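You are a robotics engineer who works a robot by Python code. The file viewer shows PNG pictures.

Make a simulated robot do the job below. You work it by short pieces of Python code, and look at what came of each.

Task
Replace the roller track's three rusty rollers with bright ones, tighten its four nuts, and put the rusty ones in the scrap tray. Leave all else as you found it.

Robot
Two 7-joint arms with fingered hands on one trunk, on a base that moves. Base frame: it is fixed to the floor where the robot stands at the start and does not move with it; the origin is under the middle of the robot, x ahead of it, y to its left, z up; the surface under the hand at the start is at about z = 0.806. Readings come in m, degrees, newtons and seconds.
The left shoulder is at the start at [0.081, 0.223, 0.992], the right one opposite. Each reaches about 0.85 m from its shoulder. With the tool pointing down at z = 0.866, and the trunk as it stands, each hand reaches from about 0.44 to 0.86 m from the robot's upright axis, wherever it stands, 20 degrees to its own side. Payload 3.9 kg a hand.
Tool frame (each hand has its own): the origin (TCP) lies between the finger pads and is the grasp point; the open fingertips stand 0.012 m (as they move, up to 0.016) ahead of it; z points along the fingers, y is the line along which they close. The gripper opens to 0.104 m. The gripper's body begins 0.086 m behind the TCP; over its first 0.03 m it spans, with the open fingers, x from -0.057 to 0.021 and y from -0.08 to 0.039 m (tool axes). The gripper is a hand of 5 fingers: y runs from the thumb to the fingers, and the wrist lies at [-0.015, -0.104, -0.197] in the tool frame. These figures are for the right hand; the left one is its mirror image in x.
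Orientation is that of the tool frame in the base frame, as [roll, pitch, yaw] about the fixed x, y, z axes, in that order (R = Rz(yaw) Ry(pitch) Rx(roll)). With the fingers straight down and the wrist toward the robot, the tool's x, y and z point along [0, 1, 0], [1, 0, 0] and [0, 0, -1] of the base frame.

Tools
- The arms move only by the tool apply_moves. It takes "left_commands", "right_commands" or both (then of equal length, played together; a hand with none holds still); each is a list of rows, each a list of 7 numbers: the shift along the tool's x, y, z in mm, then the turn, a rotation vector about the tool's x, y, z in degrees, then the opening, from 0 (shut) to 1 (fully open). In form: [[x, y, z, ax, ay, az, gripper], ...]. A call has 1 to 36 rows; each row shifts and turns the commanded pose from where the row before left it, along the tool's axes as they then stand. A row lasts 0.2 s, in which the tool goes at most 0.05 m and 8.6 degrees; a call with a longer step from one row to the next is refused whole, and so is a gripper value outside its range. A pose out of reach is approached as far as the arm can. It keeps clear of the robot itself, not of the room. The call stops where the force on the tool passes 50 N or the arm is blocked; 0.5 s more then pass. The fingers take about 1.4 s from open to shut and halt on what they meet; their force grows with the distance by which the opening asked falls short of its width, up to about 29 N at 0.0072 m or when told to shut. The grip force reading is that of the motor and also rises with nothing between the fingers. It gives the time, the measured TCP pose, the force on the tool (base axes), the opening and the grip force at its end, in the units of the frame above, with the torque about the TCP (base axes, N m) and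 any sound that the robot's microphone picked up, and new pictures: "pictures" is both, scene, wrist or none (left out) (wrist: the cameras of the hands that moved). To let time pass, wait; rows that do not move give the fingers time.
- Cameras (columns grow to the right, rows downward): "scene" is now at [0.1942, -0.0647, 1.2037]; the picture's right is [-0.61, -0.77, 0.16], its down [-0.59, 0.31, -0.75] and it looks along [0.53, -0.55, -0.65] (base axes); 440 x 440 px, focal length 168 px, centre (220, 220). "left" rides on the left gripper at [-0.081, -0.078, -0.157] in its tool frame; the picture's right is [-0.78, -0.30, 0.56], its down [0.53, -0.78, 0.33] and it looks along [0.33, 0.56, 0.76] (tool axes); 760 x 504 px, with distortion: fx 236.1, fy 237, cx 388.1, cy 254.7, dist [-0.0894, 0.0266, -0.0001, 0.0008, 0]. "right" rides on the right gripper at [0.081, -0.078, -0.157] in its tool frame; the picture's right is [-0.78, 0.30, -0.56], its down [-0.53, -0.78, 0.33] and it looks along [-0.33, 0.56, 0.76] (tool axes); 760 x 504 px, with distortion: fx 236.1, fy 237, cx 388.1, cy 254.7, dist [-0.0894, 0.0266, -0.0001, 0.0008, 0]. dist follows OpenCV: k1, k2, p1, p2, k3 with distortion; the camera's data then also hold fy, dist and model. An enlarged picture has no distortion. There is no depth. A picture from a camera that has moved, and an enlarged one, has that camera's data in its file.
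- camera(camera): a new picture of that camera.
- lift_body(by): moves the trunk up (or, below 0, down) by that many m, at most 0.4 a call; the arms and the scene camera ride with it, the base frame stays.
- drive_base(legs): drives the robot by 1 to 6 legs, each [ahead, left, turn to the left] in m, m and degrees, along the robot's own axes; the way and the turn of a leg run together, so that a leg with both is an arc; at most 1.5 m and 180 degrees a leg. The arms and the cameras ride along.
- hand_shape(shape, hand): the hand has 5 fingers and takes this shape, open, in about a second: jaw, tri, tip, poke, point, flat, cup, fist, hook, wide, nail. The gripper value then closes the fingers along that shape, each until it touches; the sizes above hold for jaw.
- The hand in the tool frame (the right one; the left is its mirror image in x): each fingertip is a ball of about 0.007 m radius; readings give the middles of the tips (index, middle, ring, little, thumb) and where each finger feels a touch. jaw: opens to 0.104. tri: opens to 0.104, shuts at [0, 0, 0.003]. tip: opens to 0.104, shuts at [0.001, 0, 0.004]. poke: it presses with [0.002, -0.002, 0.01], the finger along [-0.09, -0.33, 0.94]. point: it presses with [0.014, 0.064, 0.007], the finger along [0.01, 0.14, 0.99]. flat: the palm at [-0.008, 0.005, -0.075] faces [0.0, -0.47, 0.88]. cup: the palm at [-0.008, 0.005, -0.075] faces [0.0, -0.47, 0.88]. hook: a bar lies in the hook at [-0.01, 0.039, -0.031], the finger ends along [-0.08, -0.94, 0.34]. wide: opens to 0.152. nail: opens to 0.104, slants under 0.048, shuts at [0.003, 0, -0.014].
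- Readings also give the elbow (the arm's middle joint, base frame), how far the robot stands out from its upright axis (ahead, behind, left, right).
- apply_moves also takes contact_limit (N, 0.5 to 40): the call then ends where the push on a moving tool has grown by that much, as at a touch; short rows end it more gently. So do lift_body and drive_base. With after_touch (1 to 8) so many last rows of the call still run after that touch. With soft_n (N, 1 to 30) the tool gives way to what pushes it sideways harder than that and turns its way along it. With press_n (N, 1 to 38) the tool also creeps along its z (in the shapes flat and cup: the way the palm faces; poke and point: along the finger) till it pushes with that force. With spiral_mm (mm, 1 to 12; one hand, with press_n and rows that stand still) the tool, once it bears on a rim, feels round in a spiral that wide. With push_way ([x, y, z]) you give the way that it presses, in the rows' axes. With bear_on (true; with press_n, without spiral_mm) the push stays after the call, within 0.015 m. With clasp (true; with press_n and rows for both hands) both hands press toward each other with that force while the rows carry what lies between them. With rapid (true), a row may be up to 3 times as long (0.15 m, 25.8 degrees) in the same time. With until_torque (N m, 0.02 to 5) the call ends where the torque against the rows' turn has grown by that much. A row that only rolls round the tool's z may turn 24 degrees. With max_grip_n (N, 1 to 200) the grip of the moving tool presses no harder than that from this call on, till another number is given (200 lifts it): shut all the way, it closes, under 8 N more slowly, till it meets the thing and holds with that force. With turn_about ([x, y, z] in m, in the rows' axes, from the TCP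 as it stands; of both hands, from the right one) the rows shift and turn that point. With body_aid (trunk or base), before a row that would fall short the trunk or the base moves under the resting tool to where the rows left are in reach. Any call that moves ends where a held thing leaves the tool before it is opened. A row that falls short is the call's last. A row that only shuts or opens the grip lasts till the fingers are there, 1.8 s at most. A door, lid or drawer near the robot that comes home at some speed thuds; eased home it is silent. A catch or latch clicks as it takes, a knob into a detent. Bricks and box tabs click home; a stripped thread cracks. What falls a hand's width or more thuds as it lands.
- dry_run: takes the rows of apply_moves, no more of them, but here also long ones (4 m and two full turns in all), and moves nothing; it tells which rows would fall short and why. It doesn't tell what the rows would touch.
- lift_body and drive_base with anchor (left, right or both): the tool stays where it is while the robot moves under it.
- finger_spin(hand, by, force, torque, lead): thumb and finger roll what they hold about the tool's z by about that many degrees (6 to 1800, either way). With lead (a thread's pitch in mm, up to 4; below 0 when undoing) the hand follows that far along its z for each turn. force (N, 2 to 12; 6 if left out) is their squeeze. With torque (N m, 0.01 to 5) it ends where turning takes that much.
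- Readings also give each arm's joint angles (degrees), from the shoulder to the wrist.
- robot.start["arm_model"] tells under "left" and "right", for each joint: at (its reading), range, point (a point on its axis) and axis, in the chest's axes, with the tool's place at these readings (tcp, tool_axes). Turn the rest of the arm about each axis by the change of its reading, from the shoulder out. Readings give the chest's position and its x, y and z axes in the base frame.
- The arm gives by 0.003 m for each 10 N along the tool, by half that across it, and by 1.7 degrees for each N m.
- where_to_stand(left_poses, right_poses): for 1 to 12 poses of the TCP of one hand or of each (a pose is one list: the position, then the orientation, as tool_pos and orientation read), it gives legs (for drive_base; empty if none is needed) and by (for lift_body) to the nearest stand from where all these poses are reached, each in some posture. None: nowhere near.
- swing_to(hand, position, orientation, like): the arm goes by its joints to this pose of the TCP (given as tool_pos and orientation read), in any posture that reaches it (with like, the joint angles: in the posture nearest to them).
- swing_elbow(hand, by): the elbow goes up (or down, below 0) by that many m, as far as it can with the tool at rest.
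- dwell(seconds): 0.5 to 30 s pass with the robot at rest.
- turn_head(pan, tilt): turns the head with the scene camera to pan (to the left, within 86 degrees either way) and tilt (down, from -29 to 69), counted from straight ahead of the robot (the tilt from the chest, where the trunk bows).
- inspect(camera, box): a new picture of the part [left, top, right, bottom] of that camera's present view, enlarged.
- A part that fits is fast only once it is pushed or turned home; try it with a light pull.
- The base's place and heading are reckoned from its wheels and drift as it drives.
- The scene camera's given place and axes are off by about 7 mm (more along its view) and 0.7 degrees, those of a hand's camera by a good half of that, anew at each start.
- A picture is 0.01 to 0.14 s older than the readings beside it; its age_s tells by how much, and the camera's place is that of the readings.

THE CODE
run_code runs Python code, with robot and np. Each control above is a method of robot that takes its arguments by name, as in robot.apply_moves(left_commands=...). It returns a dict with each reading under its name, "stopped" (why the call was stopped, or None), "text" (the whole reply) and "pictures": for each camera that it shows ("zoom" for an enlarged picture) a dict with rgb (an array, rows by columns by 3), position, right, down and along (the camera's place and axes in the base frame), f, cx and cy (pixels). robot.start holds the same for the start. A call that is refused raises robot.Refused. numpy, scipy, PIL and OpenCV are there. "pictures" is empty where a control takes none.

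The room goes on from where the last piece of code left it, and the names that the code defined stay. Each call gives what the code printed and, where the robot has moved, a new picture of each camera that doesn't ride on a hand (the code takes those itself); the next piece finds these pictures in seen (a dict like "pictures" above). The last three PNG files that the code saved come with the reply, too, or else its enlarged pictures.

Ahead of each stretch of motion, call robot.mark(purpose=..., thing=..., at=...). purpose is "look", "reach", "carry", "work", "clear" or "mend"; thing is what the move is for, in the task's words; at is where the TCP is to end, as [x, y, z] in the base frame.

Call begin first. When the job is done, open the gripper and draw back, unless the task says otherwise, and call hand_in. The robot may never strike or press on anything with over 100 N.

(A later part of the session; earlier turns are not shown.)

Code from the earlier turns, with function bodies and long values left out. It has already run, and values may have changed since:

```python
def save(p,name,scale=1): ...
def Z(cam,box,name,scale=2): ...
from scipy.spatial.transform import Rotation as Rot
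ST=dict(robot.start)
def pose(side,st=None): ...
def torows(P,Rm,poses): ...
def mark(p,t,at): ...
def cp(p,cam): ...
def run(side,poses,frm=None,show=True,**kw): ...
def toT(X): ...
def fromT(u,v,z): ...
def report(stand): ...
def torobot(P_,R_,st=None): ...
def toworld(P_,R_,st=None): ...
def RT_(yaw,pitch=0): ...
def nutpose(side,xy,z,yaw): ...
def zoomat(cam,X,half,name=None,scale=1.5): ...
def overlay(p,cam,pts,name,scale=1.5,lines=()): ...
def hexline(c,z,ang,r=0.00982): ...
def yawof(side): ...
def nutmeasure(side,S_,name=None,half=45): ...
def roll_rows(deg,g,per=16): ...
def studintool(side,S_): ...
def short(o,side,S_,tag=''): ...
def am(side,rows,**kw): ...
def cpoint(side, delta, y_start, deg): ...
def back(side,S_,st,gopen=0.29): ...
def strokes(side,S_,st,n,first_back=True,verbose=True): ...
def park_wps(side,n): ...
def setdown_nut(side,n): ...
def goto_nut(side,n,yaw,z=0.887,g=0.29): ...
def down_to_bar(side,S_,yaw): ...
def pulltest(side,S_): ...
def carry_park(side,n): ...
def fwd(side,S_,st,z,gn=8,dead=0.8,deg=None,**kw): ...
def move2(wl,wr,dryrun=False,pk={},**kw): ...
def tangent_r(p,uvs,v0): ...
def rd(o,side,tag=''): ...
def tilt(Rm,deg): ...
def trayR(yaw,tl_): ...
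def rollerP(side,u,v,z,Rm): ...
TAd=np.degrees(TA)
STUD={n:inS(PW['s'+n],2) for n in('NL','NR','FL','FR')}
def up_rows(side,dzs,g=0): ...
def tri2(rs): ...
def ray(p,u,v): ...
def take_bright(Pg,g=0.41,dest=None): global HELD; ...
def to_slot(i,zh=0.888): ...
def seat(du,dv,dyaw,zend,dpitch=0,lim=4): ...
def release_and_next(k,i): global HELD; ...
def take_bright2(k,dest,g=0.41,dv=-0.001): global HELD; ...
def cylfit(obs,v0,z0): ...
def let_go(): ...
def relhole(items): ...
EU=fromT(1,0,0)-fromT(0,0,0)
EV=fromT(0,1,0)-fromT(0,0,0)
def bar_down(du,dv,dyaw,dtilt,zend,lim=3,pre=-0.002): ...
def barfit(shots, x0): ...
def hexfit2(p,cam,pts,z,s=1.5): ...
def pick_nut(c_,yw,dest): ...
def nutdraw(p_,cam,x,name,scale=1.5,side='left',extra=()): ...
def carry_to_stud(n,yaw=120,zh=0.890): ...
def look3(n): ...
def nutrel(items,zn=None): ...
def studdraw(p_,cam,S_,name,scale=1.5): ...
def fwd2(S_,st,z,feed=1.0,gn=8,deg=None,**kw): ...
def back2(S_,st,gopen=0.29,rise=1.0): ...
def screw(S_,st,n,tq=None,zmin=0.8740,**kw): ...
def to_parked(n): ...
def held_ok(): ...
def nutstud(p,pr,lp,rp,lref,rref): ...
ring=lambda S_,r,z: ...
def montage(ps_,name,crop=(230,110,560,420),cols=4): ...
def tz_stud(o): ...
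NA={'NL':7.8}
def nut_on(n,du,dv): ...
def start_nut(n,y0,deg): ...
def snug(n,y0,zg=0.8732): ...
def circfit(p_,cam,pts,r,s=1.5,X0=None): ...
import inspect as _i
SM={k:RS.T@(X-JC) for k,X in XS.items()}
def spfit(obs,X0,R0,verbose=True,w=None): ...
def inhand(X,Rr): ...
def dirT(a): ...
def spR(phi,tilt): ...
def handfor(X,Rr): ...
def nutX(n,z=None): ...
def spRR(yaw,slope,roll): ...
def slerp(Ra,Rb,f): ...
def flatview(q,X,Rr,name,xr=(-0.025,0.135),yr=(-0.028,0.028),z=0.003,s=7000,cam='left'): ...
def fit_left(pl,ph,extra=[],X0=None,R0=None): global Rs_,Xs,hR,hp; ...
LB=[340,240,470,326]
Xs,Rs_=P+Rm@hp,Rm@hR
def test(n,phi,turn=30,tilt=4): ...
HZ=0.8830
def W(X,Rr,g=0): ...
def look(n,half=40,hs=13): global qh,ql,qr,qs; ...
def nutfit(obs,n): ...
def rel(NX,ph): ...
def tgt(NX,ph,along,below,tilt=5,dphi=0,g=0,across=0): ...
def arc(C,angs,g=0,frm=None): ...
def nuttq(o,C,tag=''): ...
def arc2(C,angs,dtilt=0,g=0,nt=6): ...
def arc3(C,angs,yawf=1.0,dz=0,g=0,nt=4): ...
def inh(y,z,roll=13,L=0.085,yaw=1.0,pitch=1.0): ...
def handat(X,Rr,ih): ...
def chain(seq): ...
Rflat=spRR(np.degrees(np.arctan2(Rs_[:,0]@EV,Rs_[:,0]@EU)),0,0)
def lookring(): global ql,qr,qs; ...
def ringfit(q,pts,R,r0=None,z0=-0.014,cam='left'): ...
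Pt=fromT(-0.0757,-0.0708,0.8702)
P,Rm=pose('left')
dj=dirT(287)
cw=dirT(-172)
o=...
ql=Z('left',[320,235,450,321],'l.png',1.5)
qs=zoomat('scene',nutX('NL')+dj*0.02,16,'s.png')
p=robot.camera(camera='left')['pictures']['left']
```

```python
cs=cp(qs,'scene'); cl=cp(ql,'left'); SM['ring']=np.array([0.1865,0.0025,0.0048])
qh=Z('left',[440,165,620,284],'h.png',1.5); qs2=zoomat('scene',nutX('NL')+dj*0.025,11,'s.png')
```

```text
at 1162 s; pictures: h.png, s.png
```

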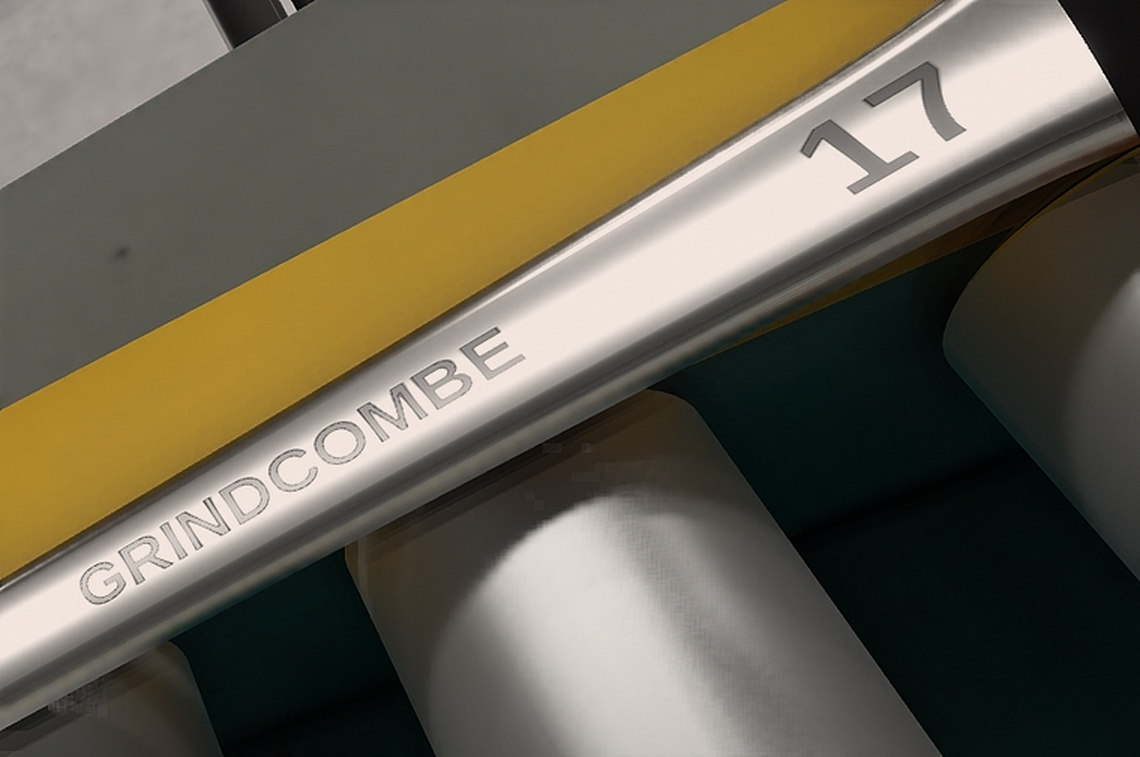

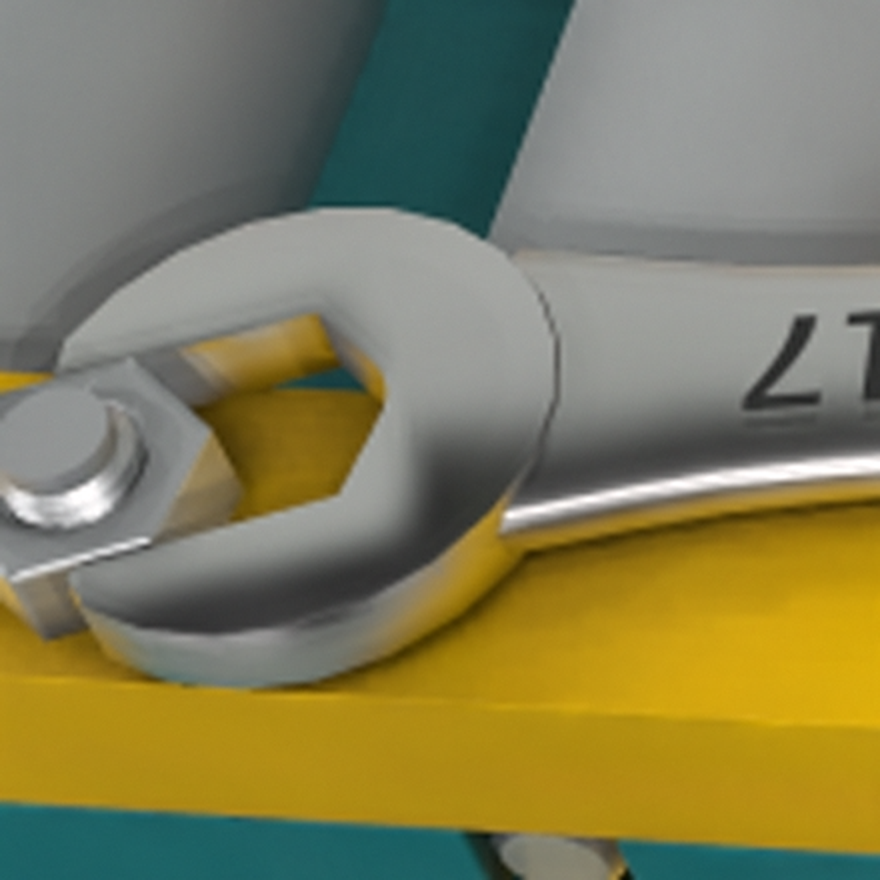

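```python
hp=np.array([-0.19,0,-0.008]); hR=np.diag([1.,-1,-1]); cs2=cp(qs2,'scene')
fit_left({'ring':(568,546)},{'G':(102,582),'O':(338,440),'Etop':(497,325),'Ebot':(526,358),'1top':(828,121),'7cor':(930,61),'7bot':(958,137)},
 [(cs2,2,'inA',(341,493)),(cs2,2,'inB',(320,312)),(cs2,2,'7cor',(743,410)),(cs2,2,'7bot',(806,316)),(cs2,2,'tipA',(72,578)),(cs2,2,'tipB',(57,368))])
NX2,a=nutfit([(cs,2,[(324,436),(257,372),(137,404),(87,498),(155,559),(273,527)])],'NL')
rel(NX2,a)
```

```text
res mm [ 0.31  0.    0.4  -0.27  0.58 -0.11  0.07  0.07 -0.   -0.23 -0.24 -0.03  0.35 -0.53  0.29 -1.01  0.51  0.08  0.49 -0.01  0.5   0.17  0.6   0.02
  0.53 -0.49  0.8   0.38]
JC [-0.1039  0.1111  0.8815] in hand [-186.7807   -4.7483   -6.0632] roll -4.7 axis [0.999 0.034 0.003] shank mid at grip [ 0.0851 -0.9076 -5.6251]
nut [-0.1097  0.1228  0.886 ] ang 293.8 mod 53.8 r 9.55 rms 0.13
jaw ang 292.8 tilt -0.2 roll -1.6 | JC from nut: along 13.1 across 0.6 below nut top 4.5
at 1162 s; pictures: none, as the robot has not moved
```

```python
def about(Pc,Q,frm=None):
    P,Rm=frm or pose('left'); return Pc+Q@(P-Pc),Q@Rm
P,Rm=pose('left'); Pc=P+Rm@np.array([-0.002,-0.001,-0.010]); ax=dirT(277.4)
poses=[]
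for r,a in ((1.5,0),(3,0.0003),(4.5,0.0006),(6,0.001),(6,0.001),(6,0.001),(6,0.001)):
    p_,r_=about(Pc,Rot.from_rotvec(ax*np.radians(r)).as_matrix()); poses.append((p_+dirT(290)*a,r_,0))
print(Rot.from_matrix(poses[-1][1]).as_euler('xyz',degrees=True))
o=run('left',poses,show=False); rd(o,'left')
ql=Z('left',[320,235,450,321],'l.png',1.5); qs=zoomat('scene',nutX('NL')+dj*0.02,16,'s.png')
```

```text
[179.6967  -0.4013 -88.4315]
 t 1163.0 T [-0.0768 -0.0752  0.8759] rpy [179.6, -0.6, -88.4] F [0.0, -0.04, -0.71] Tq [0.0, 0.04, 0.0] w 0.019 gf 8.4 
    tips [[-2.9, 16.7, -13.8], [8.9, -2.3, -58.9], [-2.0, -19.4, -15.7]] touch [[-0.0012, 0.0123, -0.0111], None, None, None, [-0.0007, -0.0127, -0.0098]]  {}
at 1163 s; pictures: scene, l.png, s.png
```

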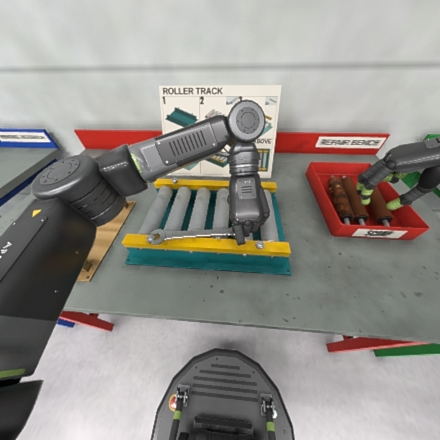

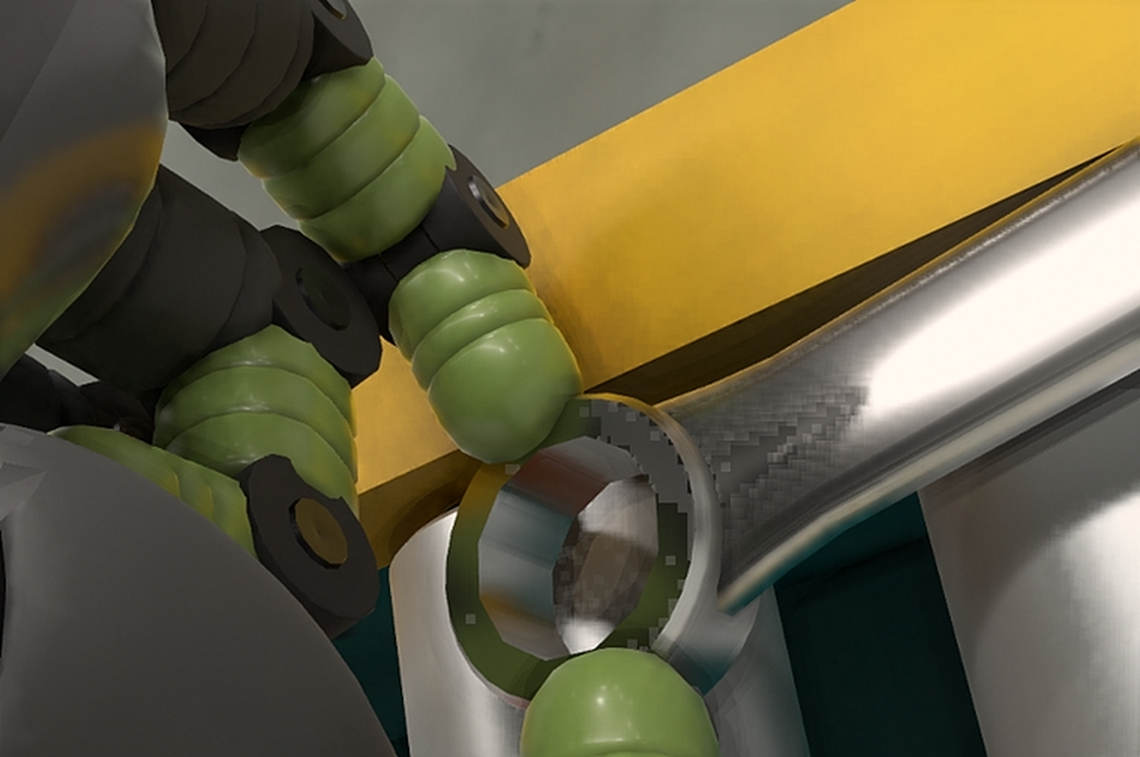

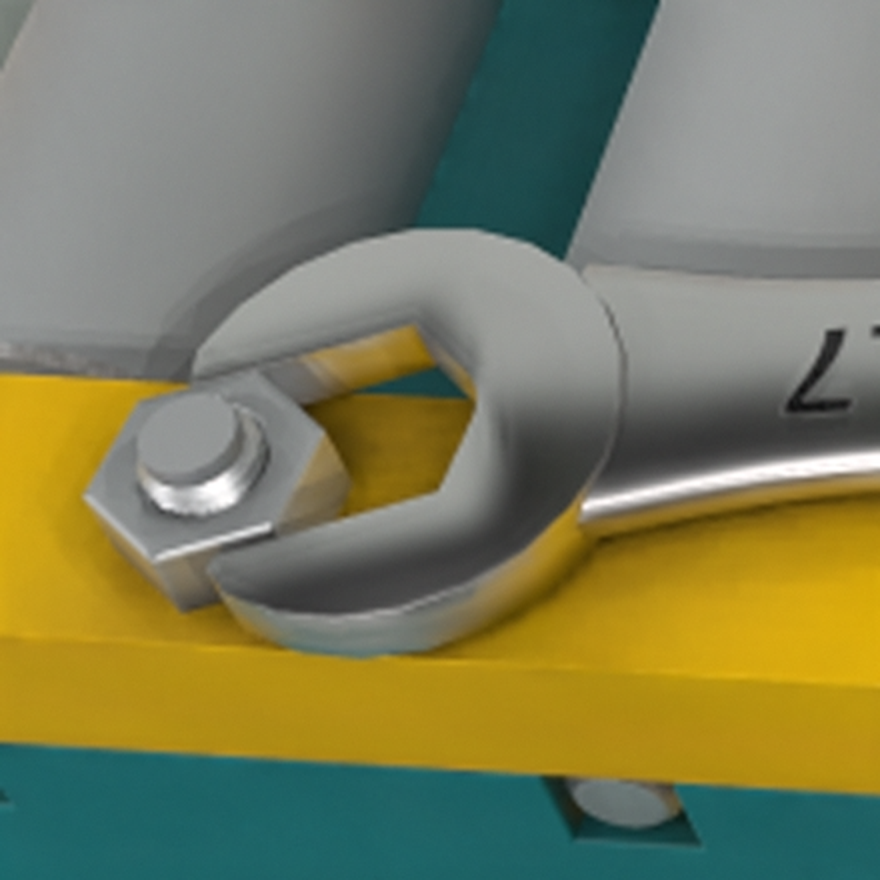

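```python
P,Rm=pose('left'); Pc=P+Rm@np.array([-0.002,-0.001,-0.010])
poses=[]
for r,a in ((-1,0.0005),(-2,0.002),(-3,0.004),(-3,0.006),(-3,0.008),(-3,0.010),(-3,0.012),(-3,0.012),(-3,0.012)):
    p_,r_=about(Pc,Rot.from_rotvec(ax*np.radians(r)).as_matrix()); poses.append((p_+dirT(291)*a+[0,0,a*0.25],r_,0))
o=run('left',poses,show=False,contact_limit=3); rd(o,'left')
ql=Z('left',[320,235,450,321],'l.png',1.5); qs=zoomat('scene',nutX('NL')+dj*0.02,16,'s.png')
```

```text
t 1165.0 T [-0.0751 -0.0872  0.8787] rpy [176.5, -0.1, -88.4] F [-0.21, 0.1, -0.81] Tq [-0.01, -0.02, 0.01] w 0.019 gf 8.3 
    tips [[-3.4, 16.7, -13.4], [8.9, -2.3, -58.9], [-2.0, -19.4, -15.7]] touch [[0.0001, 0.012, -0.0114], None, None, None, [0.0001, -0.0127, -0.0107]]  {}
at 1165 s; pictures: scene, l.png, s.png
```

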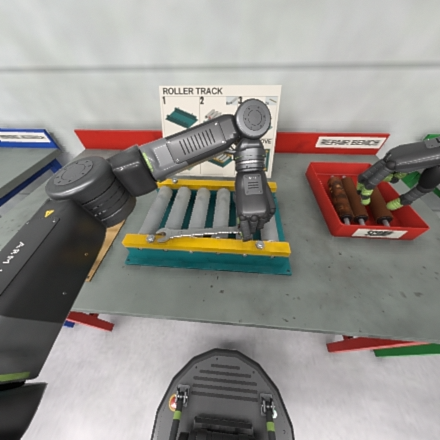

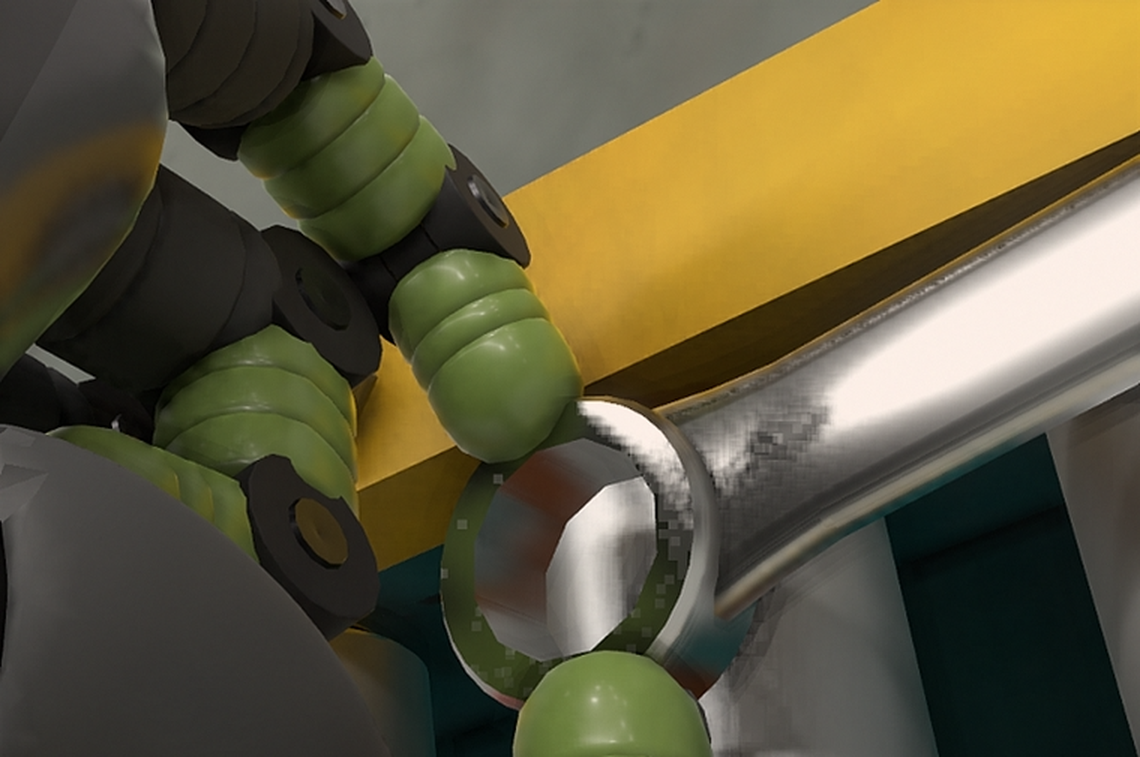

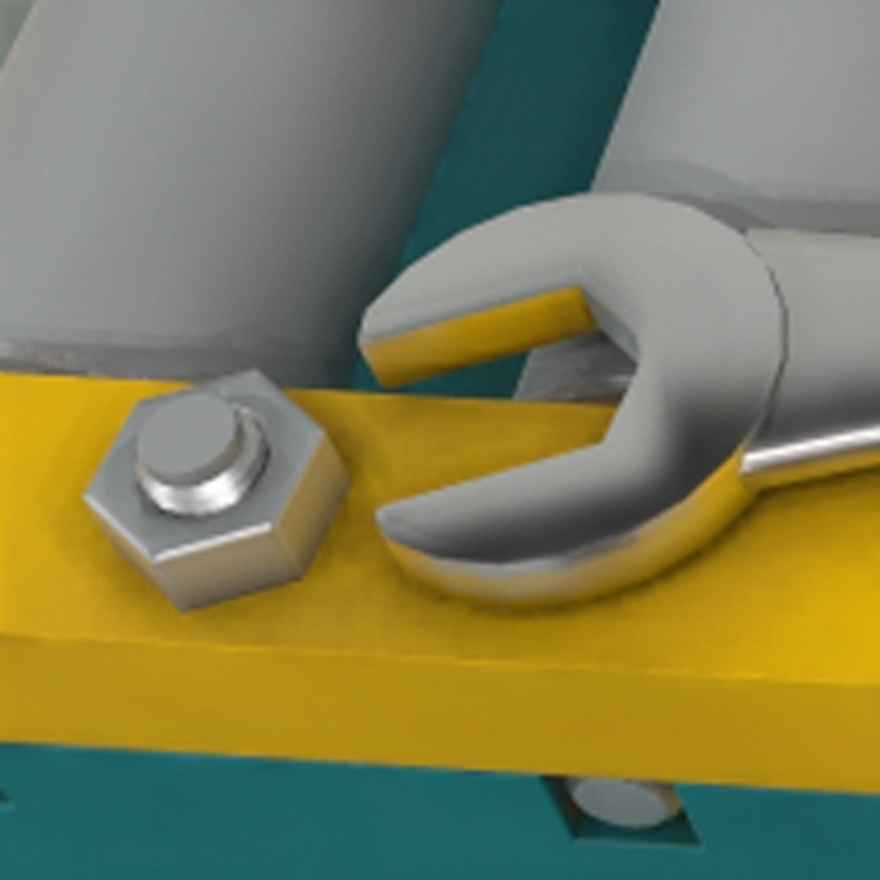

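```python
qh=Z('left',[440,165,620,284],'h.png',1.5); qr=zoomat('right',nutX('NL')+dj*0.03,16,'r.png')
p=robot.camera(camera='left')['pictures']['left']; save(p,'l.png',1.5); print(ST['left_joint angles'])
```

```text
[107.8, 5.9, -80.5, 68.6, 130.6, -109.3, -97.0]
at 1165 s; pictures: h.png, r.png, l.png
```

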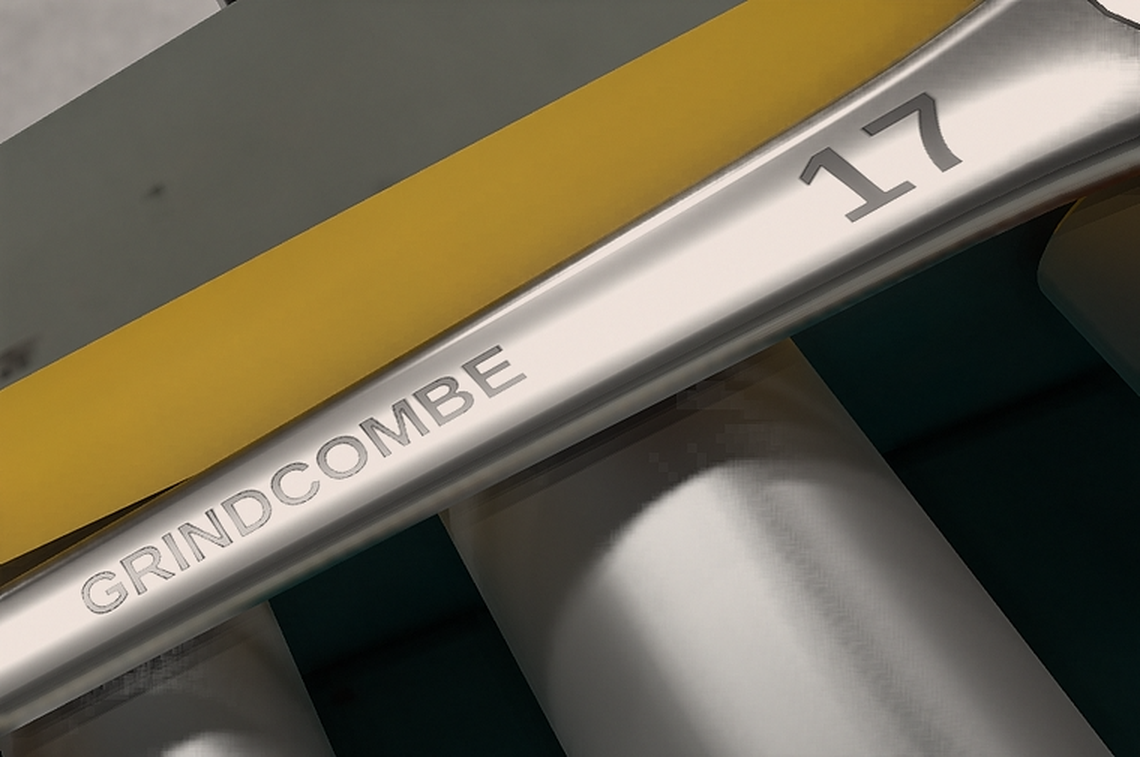

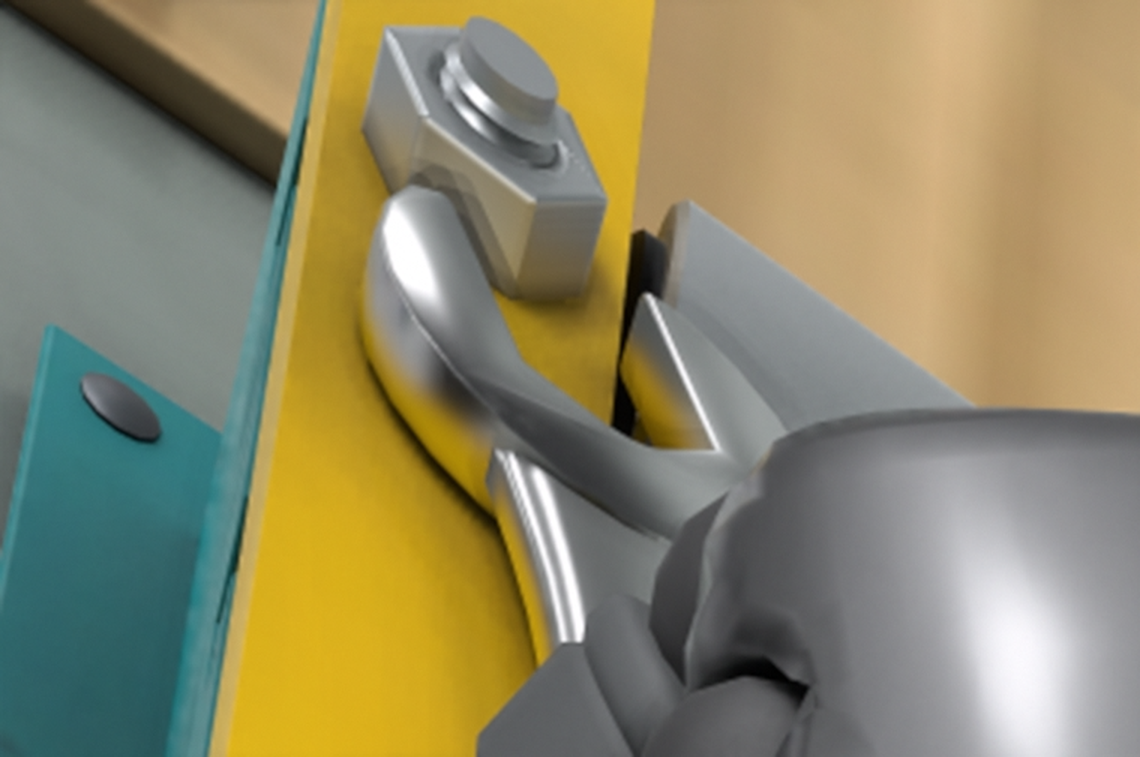

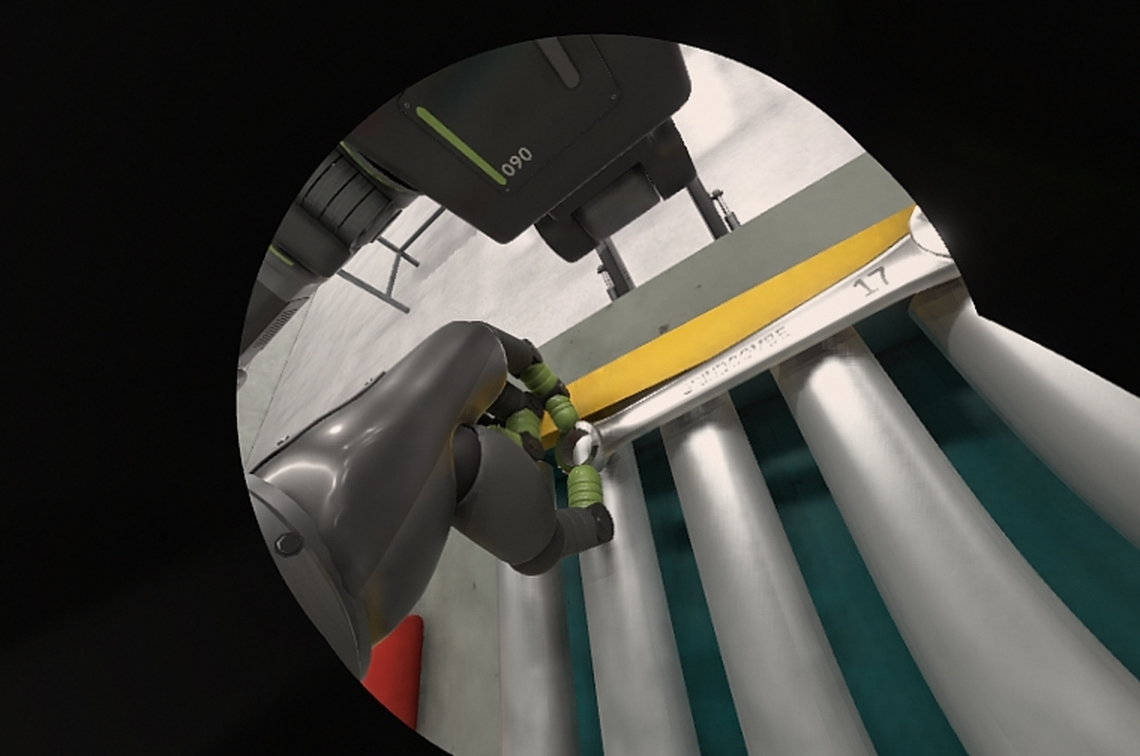

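```python
cs=cp(qs,'scene'); cr=cp(qr,'right')
fit_left({'ring':(565,549)},{'G':(104,592),'O':(340,456),'Etop':(499,343),'Ebot':(528,376),'1top':(827,149),'7cor':(926,92),'7bot':(955,168)},
 [(cs,2,'inA',(604,443)),(cs,2,'inB',(581,285)),(cs,2,'tipA',(378,512)),(cs,2,'tipB',(362,341)),(cr,1.5,'tipB',(645,295)),(cr,1.5,'inB',(718,452))])
rel(NX2,293.5); hd=lambda R:np.degrees(np.arctan2(R[:,0]@EV,R[:,0]@EU))
TA=np.array([-0.0104,-0.0125,-0.004]); TB=np.array([-0.0153,0.0054,-0.004])
print('h',hd(Rs_),'tipA',toT(Xs+Rs_@TA),'tipB',toT(Xs+Rs_@TB),'ring',toT(Xs+Rs_@np.array([0.1865,0.0025,0])))
```

```text
res mm [ 0.28  0.46  0.11 -0.04  0.3  -0.07 -0.27  0.21 -0.36  0.04 -0.4  -0.25  0.48 -0.81  0.13 -1.06  0.31  0.5   0.37  0.64  0.24  0.27  0.37  0.32
  1.24  0.02  0.11  0.37]
JC [-0.0989  0.0986  0.8809] in hand [-187.2277   -6.5672   -2.9778] roll -3.0 axis [ 0.999  0.041 -0.009] shank mid at grip [ 0.1011 -1.3891 -4.7685]
jaw ang 292.4 tilt 0.6 roll -0.7 | JC from nut: along 26.6 across 0.3 below nut top 5.1
h -82.97451919422112 tipA [[-0.0984  0.1205  0.8769]
 [-0.0986  0.1203  0.8769]
 [-0.0976  0.1211  0.8769]] tipB [[-0.0805  0.1254  0.8767]
 [-0.0807  0.1252  0.8767]
 [-0.0796  0.1259  0.8767]] ring [[-0.0837 -0.0764  0.8834]
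 [-0.0836 -0.0765  0.8834]
 [-0.0842 -0.0758  0.8834]]
at 1165 s; pictures: none, as the robot has not moved
```

```python
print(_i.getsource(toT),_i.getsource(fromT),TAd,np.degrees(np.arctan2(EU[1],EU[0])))
TIPA,TIPB=TA.copy(),TB.copy(); TA=np.radians(TAd)
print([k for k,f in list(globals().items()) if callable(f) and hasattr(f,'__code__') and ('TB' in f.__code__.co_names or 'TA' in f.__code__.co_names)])
print('tipA',toT(Xs+Rs_@TIPA),'tipB',toT(Xs+Rs_@TIPB),'ring',toT(Xs+Rs_@np.array([0.1865,0.0025,0])),toT(STUD['NL']),toT(fromT(.1,.2,.3)))
```

```text
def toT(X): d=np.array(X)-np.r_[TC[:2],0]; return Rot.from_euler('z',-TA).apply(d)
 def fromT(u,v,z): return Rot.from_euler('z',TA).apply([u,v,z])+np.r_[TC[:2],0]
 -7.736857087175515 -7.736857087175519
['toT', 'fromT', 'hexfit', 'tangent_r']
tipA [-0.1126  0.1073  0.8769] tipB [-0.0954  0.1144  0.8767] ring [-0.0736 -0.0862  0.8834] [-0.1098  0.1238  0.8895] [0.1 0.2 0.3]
at 1165 s; pictures: none, as the robot has not moved
```

```python
def bytip(tip,Xt,h,tilt,roll):
    Rr=spRR(h,tilt,roll); return W(np.array(Xt)-Rr@tip,Rr)
zt=(Xs+Rs_@TIPA)[2]
keys=[(-83,(-0.1126,0.1073),0.6,-0.7),(-80,(-0.1115,0.095),4,1),(-70,(-0.110,0.074),5,1.5),(-55,(-0.110,0.064),5,1.5),(40,(-0.109,0.062),5,1.5),(52,(-0.107,0.045),5,1),(62,(-0.104,0.0),4.5,0)]
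def interp(keys,n):
    K=np.array([[k[0],k[1][0],k[1][1],k[2],k[3]] for k in keys]); s=np.r_[0,np.cumsum(np.hypot(np.diff(K[:,0])*0.0035,np.linalg.norm(np.diff(K[:,1:3],axis=0),axis=1)*1.5))]
    w=np.ones(n); w[0]=w[-1]=0.25; w[1]=w[-2]=0.5; w[2]=w[-3]=0.8; ss=np.cumsum(w)/w.sum()*s[-1]
    return np.stack([np.interp(ss,s,K[:,j]) for j in range(5)],1)
poses=[bytip(TIPA,fromT(k[1],k[2],zt),k[0],k[3],k[4]) for k in interp(keys,35)]
P,Rm=pose('left'); txt=robot.dry_run(left_commands=torows(P,Rm,poses))['text']; print(txt[:300]); print(toT(poses[0][0]),toT(P),toT(poses[-1][0]))
def look2(X,hs=18):
    global ql,qh,qs
    P,Rm=pose('left'); ql=Z('left',[320,235,450,321],'l.png',1.5); qh=Z('left',[570,90,750,209],'h.png',1.5); qs=zoomat('scene',X,hs,'s.png')
if txt.startswith('every row is in reach'):
    mark('carry','spanner',poses[-1][0])
    o=run('left',poses,show=False); rd(o,'left'); look2(fromT(-0.108,0.005,0.882),22)
```

```text
every row is in reach
left fingertips at the last pose, as now bent (base frame): [[0.495, -0.399, 0.905], [0.482, -0.379, 0.95], [0.488, -0.365, 0.957], [0.493, -0.354, 0.964], [0.466, -0.378, 0.905]]
[-0.0729 -0.0895  0.8807] [-0.0751 -0.0872  0.8787] [-0.0232  0.1803  0.8917]
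 t 1172.5 T [-0.0222  0.1806  0.8921] rpy [176.7, -3.6, 56.7] F [0.0, -0.2, -0.1] Tq [-0.02, 0.0, -0.04] w 0.0189 gf 8.9 
    tips [[-3.4, 16.7, -13.4], [8.9, -2.3, -58.9], [-2.0, -19.4, -15.7]] touch [[-0.0011, 0.0121, -0.0108], None, None, None, [-0.0008, -0.0135, -0.0119]]  {}
at 1173 s; pictures: scene, l.png, h.png, s.png
```

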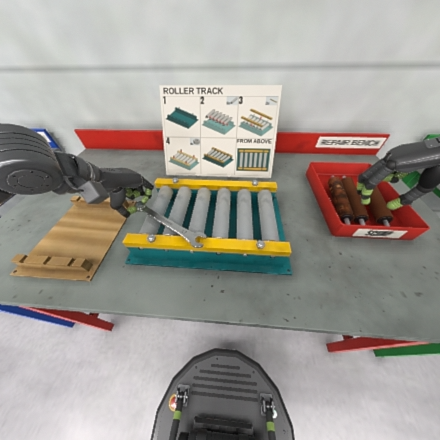

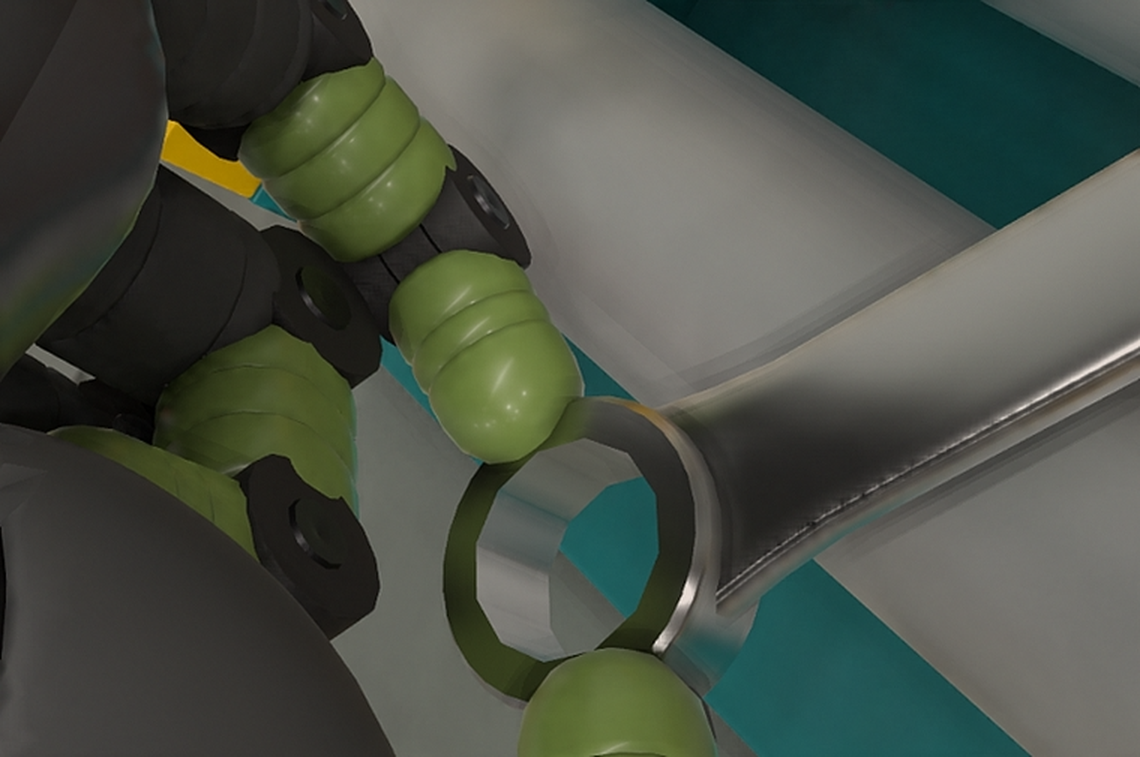

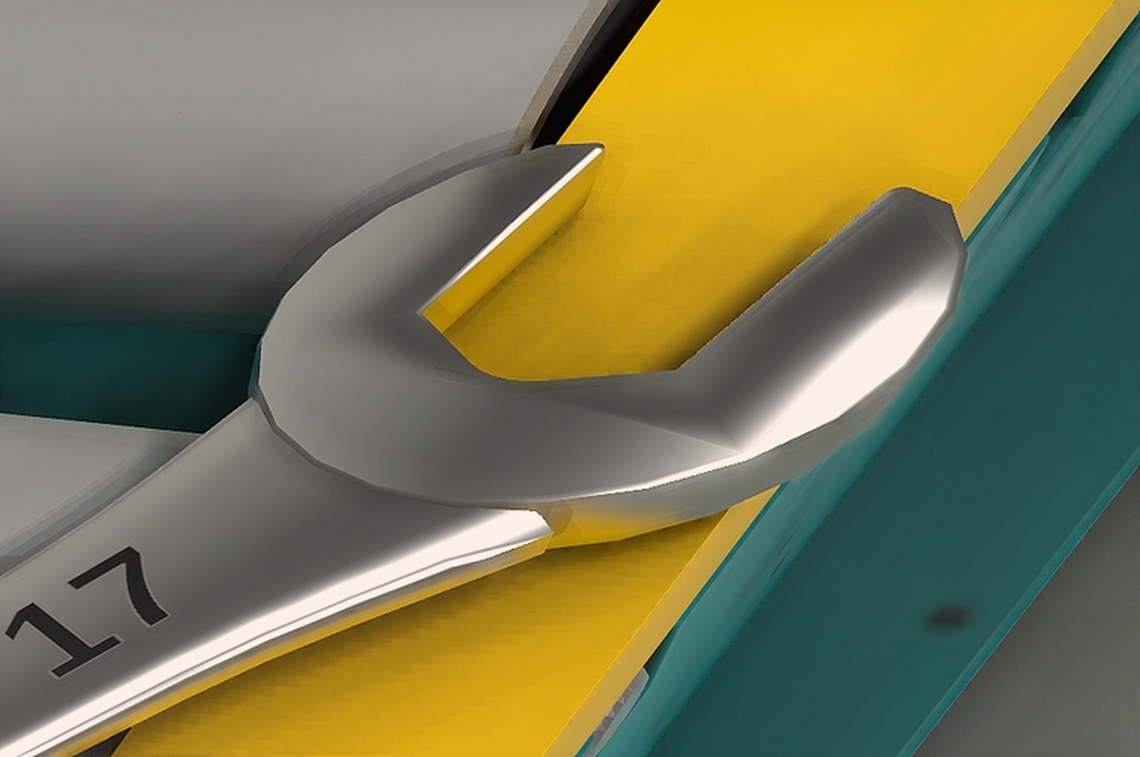

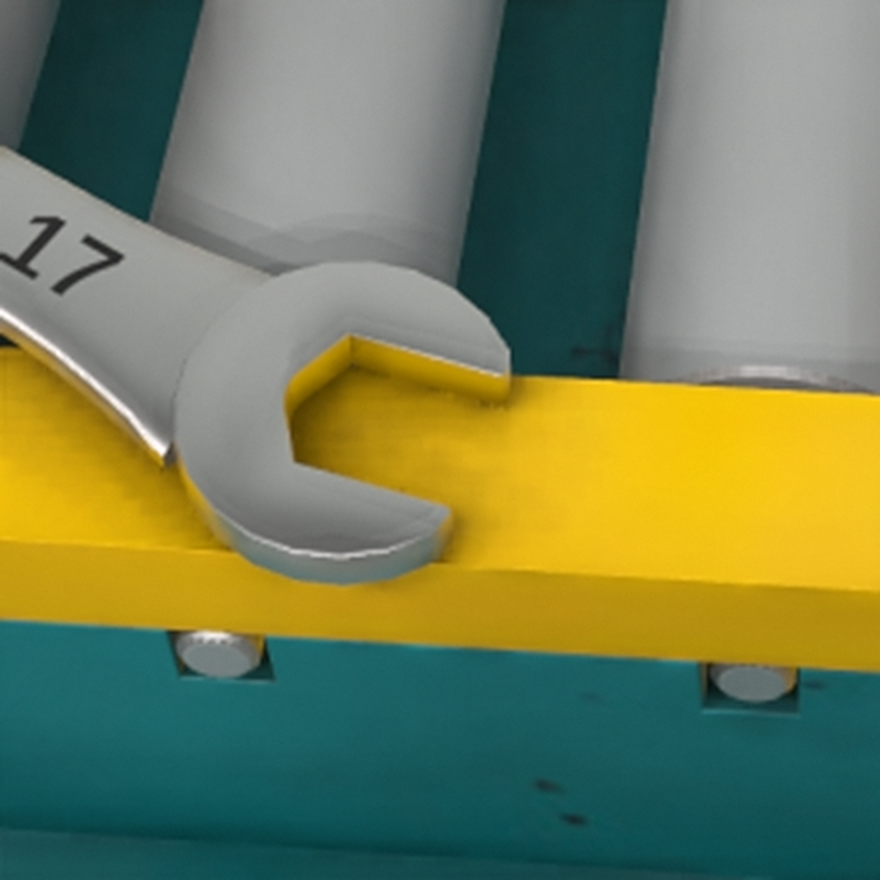

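```python
print(TIPA,TIPB,LB,NA,HZ)
P,Rm=pose('left'); look2(P+Rm@hp)
```

```text
[-0.0104 -0.0125 -0.004 ] [-0.0153  0.0054 -0.004 ] [340, 240, 470, 326] {'NL': 7.8, 'NR': np.float64(20.728502177152933), 'FR': np.float64(29.959501409559024), 'FL': np.float64(26.458274579111944)} 0.883
at 1173 s; pictures: l.png, h.png, s.png
```

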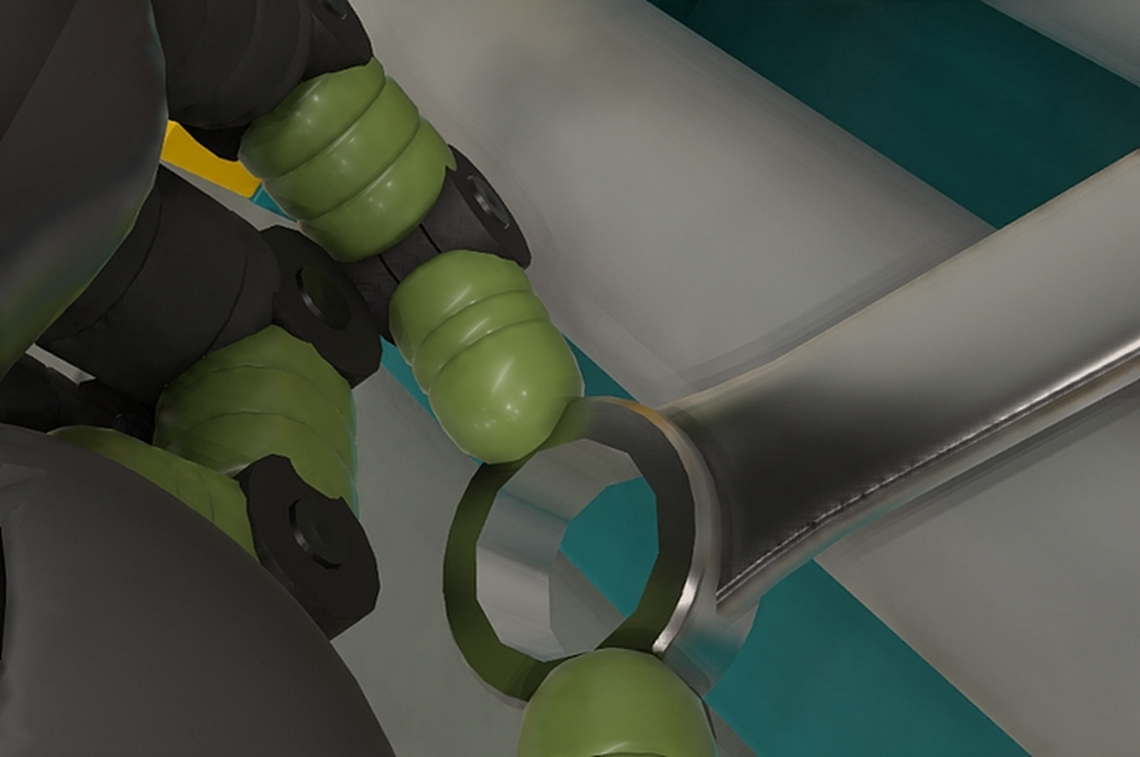

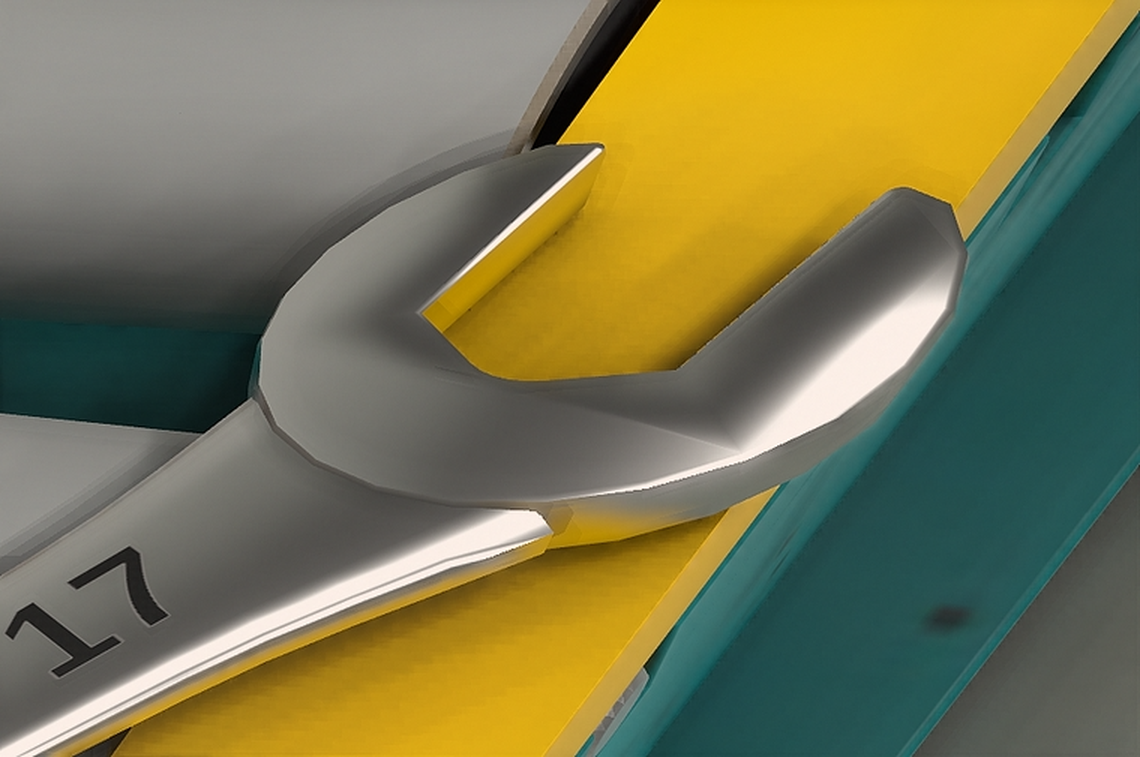

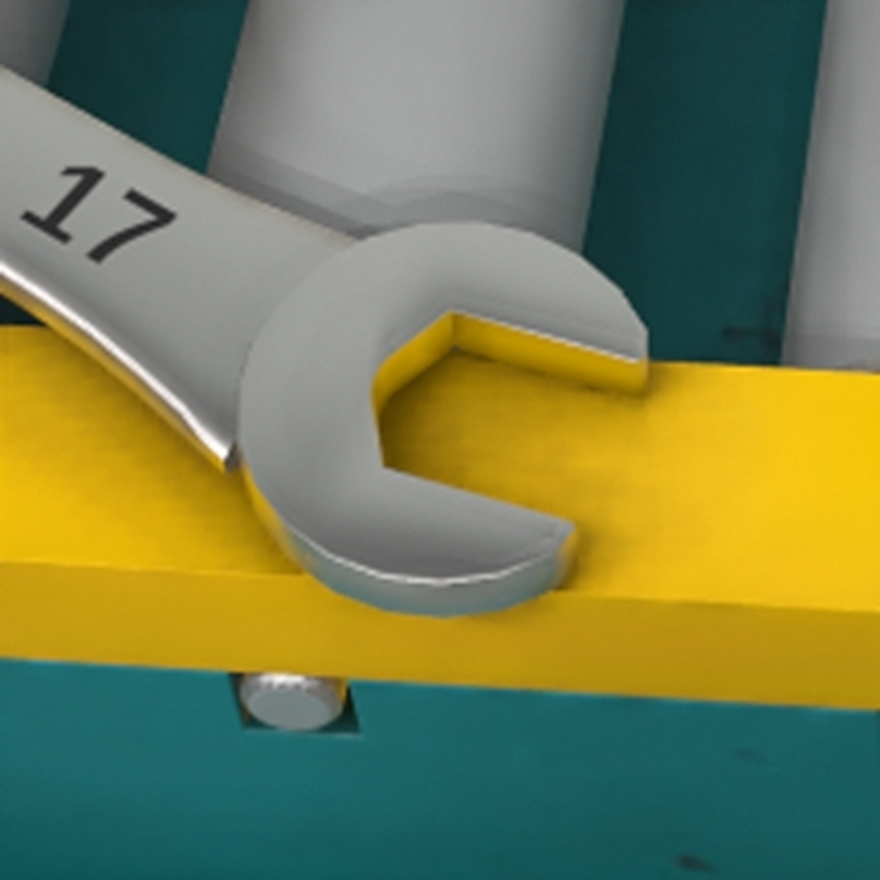

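```python
cs=cp(qs,'scene')
fit_left({'ring':(567,549)},{'tipA':(604,147),'inA':(418,314),'inB':(678,371),'tipB':(893,190),'7cor':(133,546),'7bot':(160,618),'1top':(28,603)},
 extra=[(cs,2,k,v) for k,v in {'tipA':(643,362),'inA':(453,314),'inB':(384,466),'tipB':(573,522),'7cor':(175,207)}.items()])
print(hd(Rs_), Rs_)
NXr=np.r_[STUD['NR'][:2],0.886]
rel(NXr,81)
o=robot.dwell(seconds=0.5) if False else None
print(ST['left_fingertips'],ST.get('left_touch'),ST['left_contact_force'],ST['left_joints'] if 'left_joints' in ST else [k for k in ST])
qr=zoomat('right',NXr,20,'r.png'); qs2=zoomat('scene',NXr,10,'s2.png')
```

```text
res mm [-0.48  0.14 -0.51 -0.35  0.13 -0.36 -0.58 -0.45  0.35 -0.36 -0.25 -0.21 -0.16 -0.02 -0.34  0.41 -0.28  0.35 -0.3   0.07 -0.18  0.52 -0.19  0.88
  0.35  1.47]
JC [-0.1072  0.0126  0.8817] in hand [-188.4989   -4.0919   -1.6435] roll -3.3 axis [ 0.999  0.035 -0.019] shank mid at grip [ 0.0838 -0.0429 -5.3969]
62.508744110496615 [[ 0.5748 -0.817  -0.046 ]
 [ 0.814   0.5766 -0.0701]
 [ 0.0838  0.0029  0.9965]]
jaw ang 78.0 tilt 4.7 roll -1.1 | JC from nut: along 135.0 across 18.5 below nut top 4.3
[[-0.0034, 0.0167, -0.0134], [0.0089, -0.0023, -0.0589], [0.0259, -0.0042, -0.0644], [0.0363, -0.0063, -0.0709], [-0.002, -0.0194, -0.0157]] [[-0.0011, 0.0121, -0.0108], None, None, None, [-0.0008, -0.0135, -0.0119]] [0.0, -0.2, -0.1] ['stopped', 'text', 'clock', 'left_tool_pos', 'left_orientation', 'left_contact_force', 'left_torque', 'left_grip_width', 'left_grip_force', 'left_shape', 'left_fingertips', 'left_joint angles', 'left_elbow', 'right_tool_pos', 'right_orientation', 'right_contact_force', 'right_torque', 'right_grip_width', 'right_grip_force', 'right_shape', 'right_fingertips', 'right_joint angles', 'right_elbow', 'trunk travel left (down, up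)', 'robot x, y, heading', 'stands out', 'chest position', 'chest axes', 'head pan, tilt', 'pictures', 'arm_model', "left joints allow a turn about the tool's z of", 'left_touch', 'stopped in row 18 (left hand)', 'left_mean force', 'right_mean force', 'stopped in row 17 (left hand)', 'stopped in row 8 (left hand)', 'stopped in row 9 (left hand)', 'fingers rolled', 'strokes', 'stopped in row 10 (left hand)', "right joints allow a turn about the tool's z of", 'right_touch', 'stopped in row 9 (right hand)', 'stopped in row 12 (right hand)', 'stopped in row 7 (right hand)', 'stopped in row 8 (right hand)', 'stopped in row 12 (left hand)', 'stopped in row 7 (left hand)', 'stopped in row 17 (right hand)', 'stopped in row 11 (left hand)', 'stopped in row 4 (left hand)', 'stopped in row 13 (left hand)', 'stopped in row 14 (left hand)', 'left hand out of reach, approached as far as the arm can', 'stopped in row 3 (left hand)', 'taken', 'stopped in row 6 (left hand)', 'stopped in row 5 (left hand)']
at 1173 s; pictures: r.png, s2.png
```

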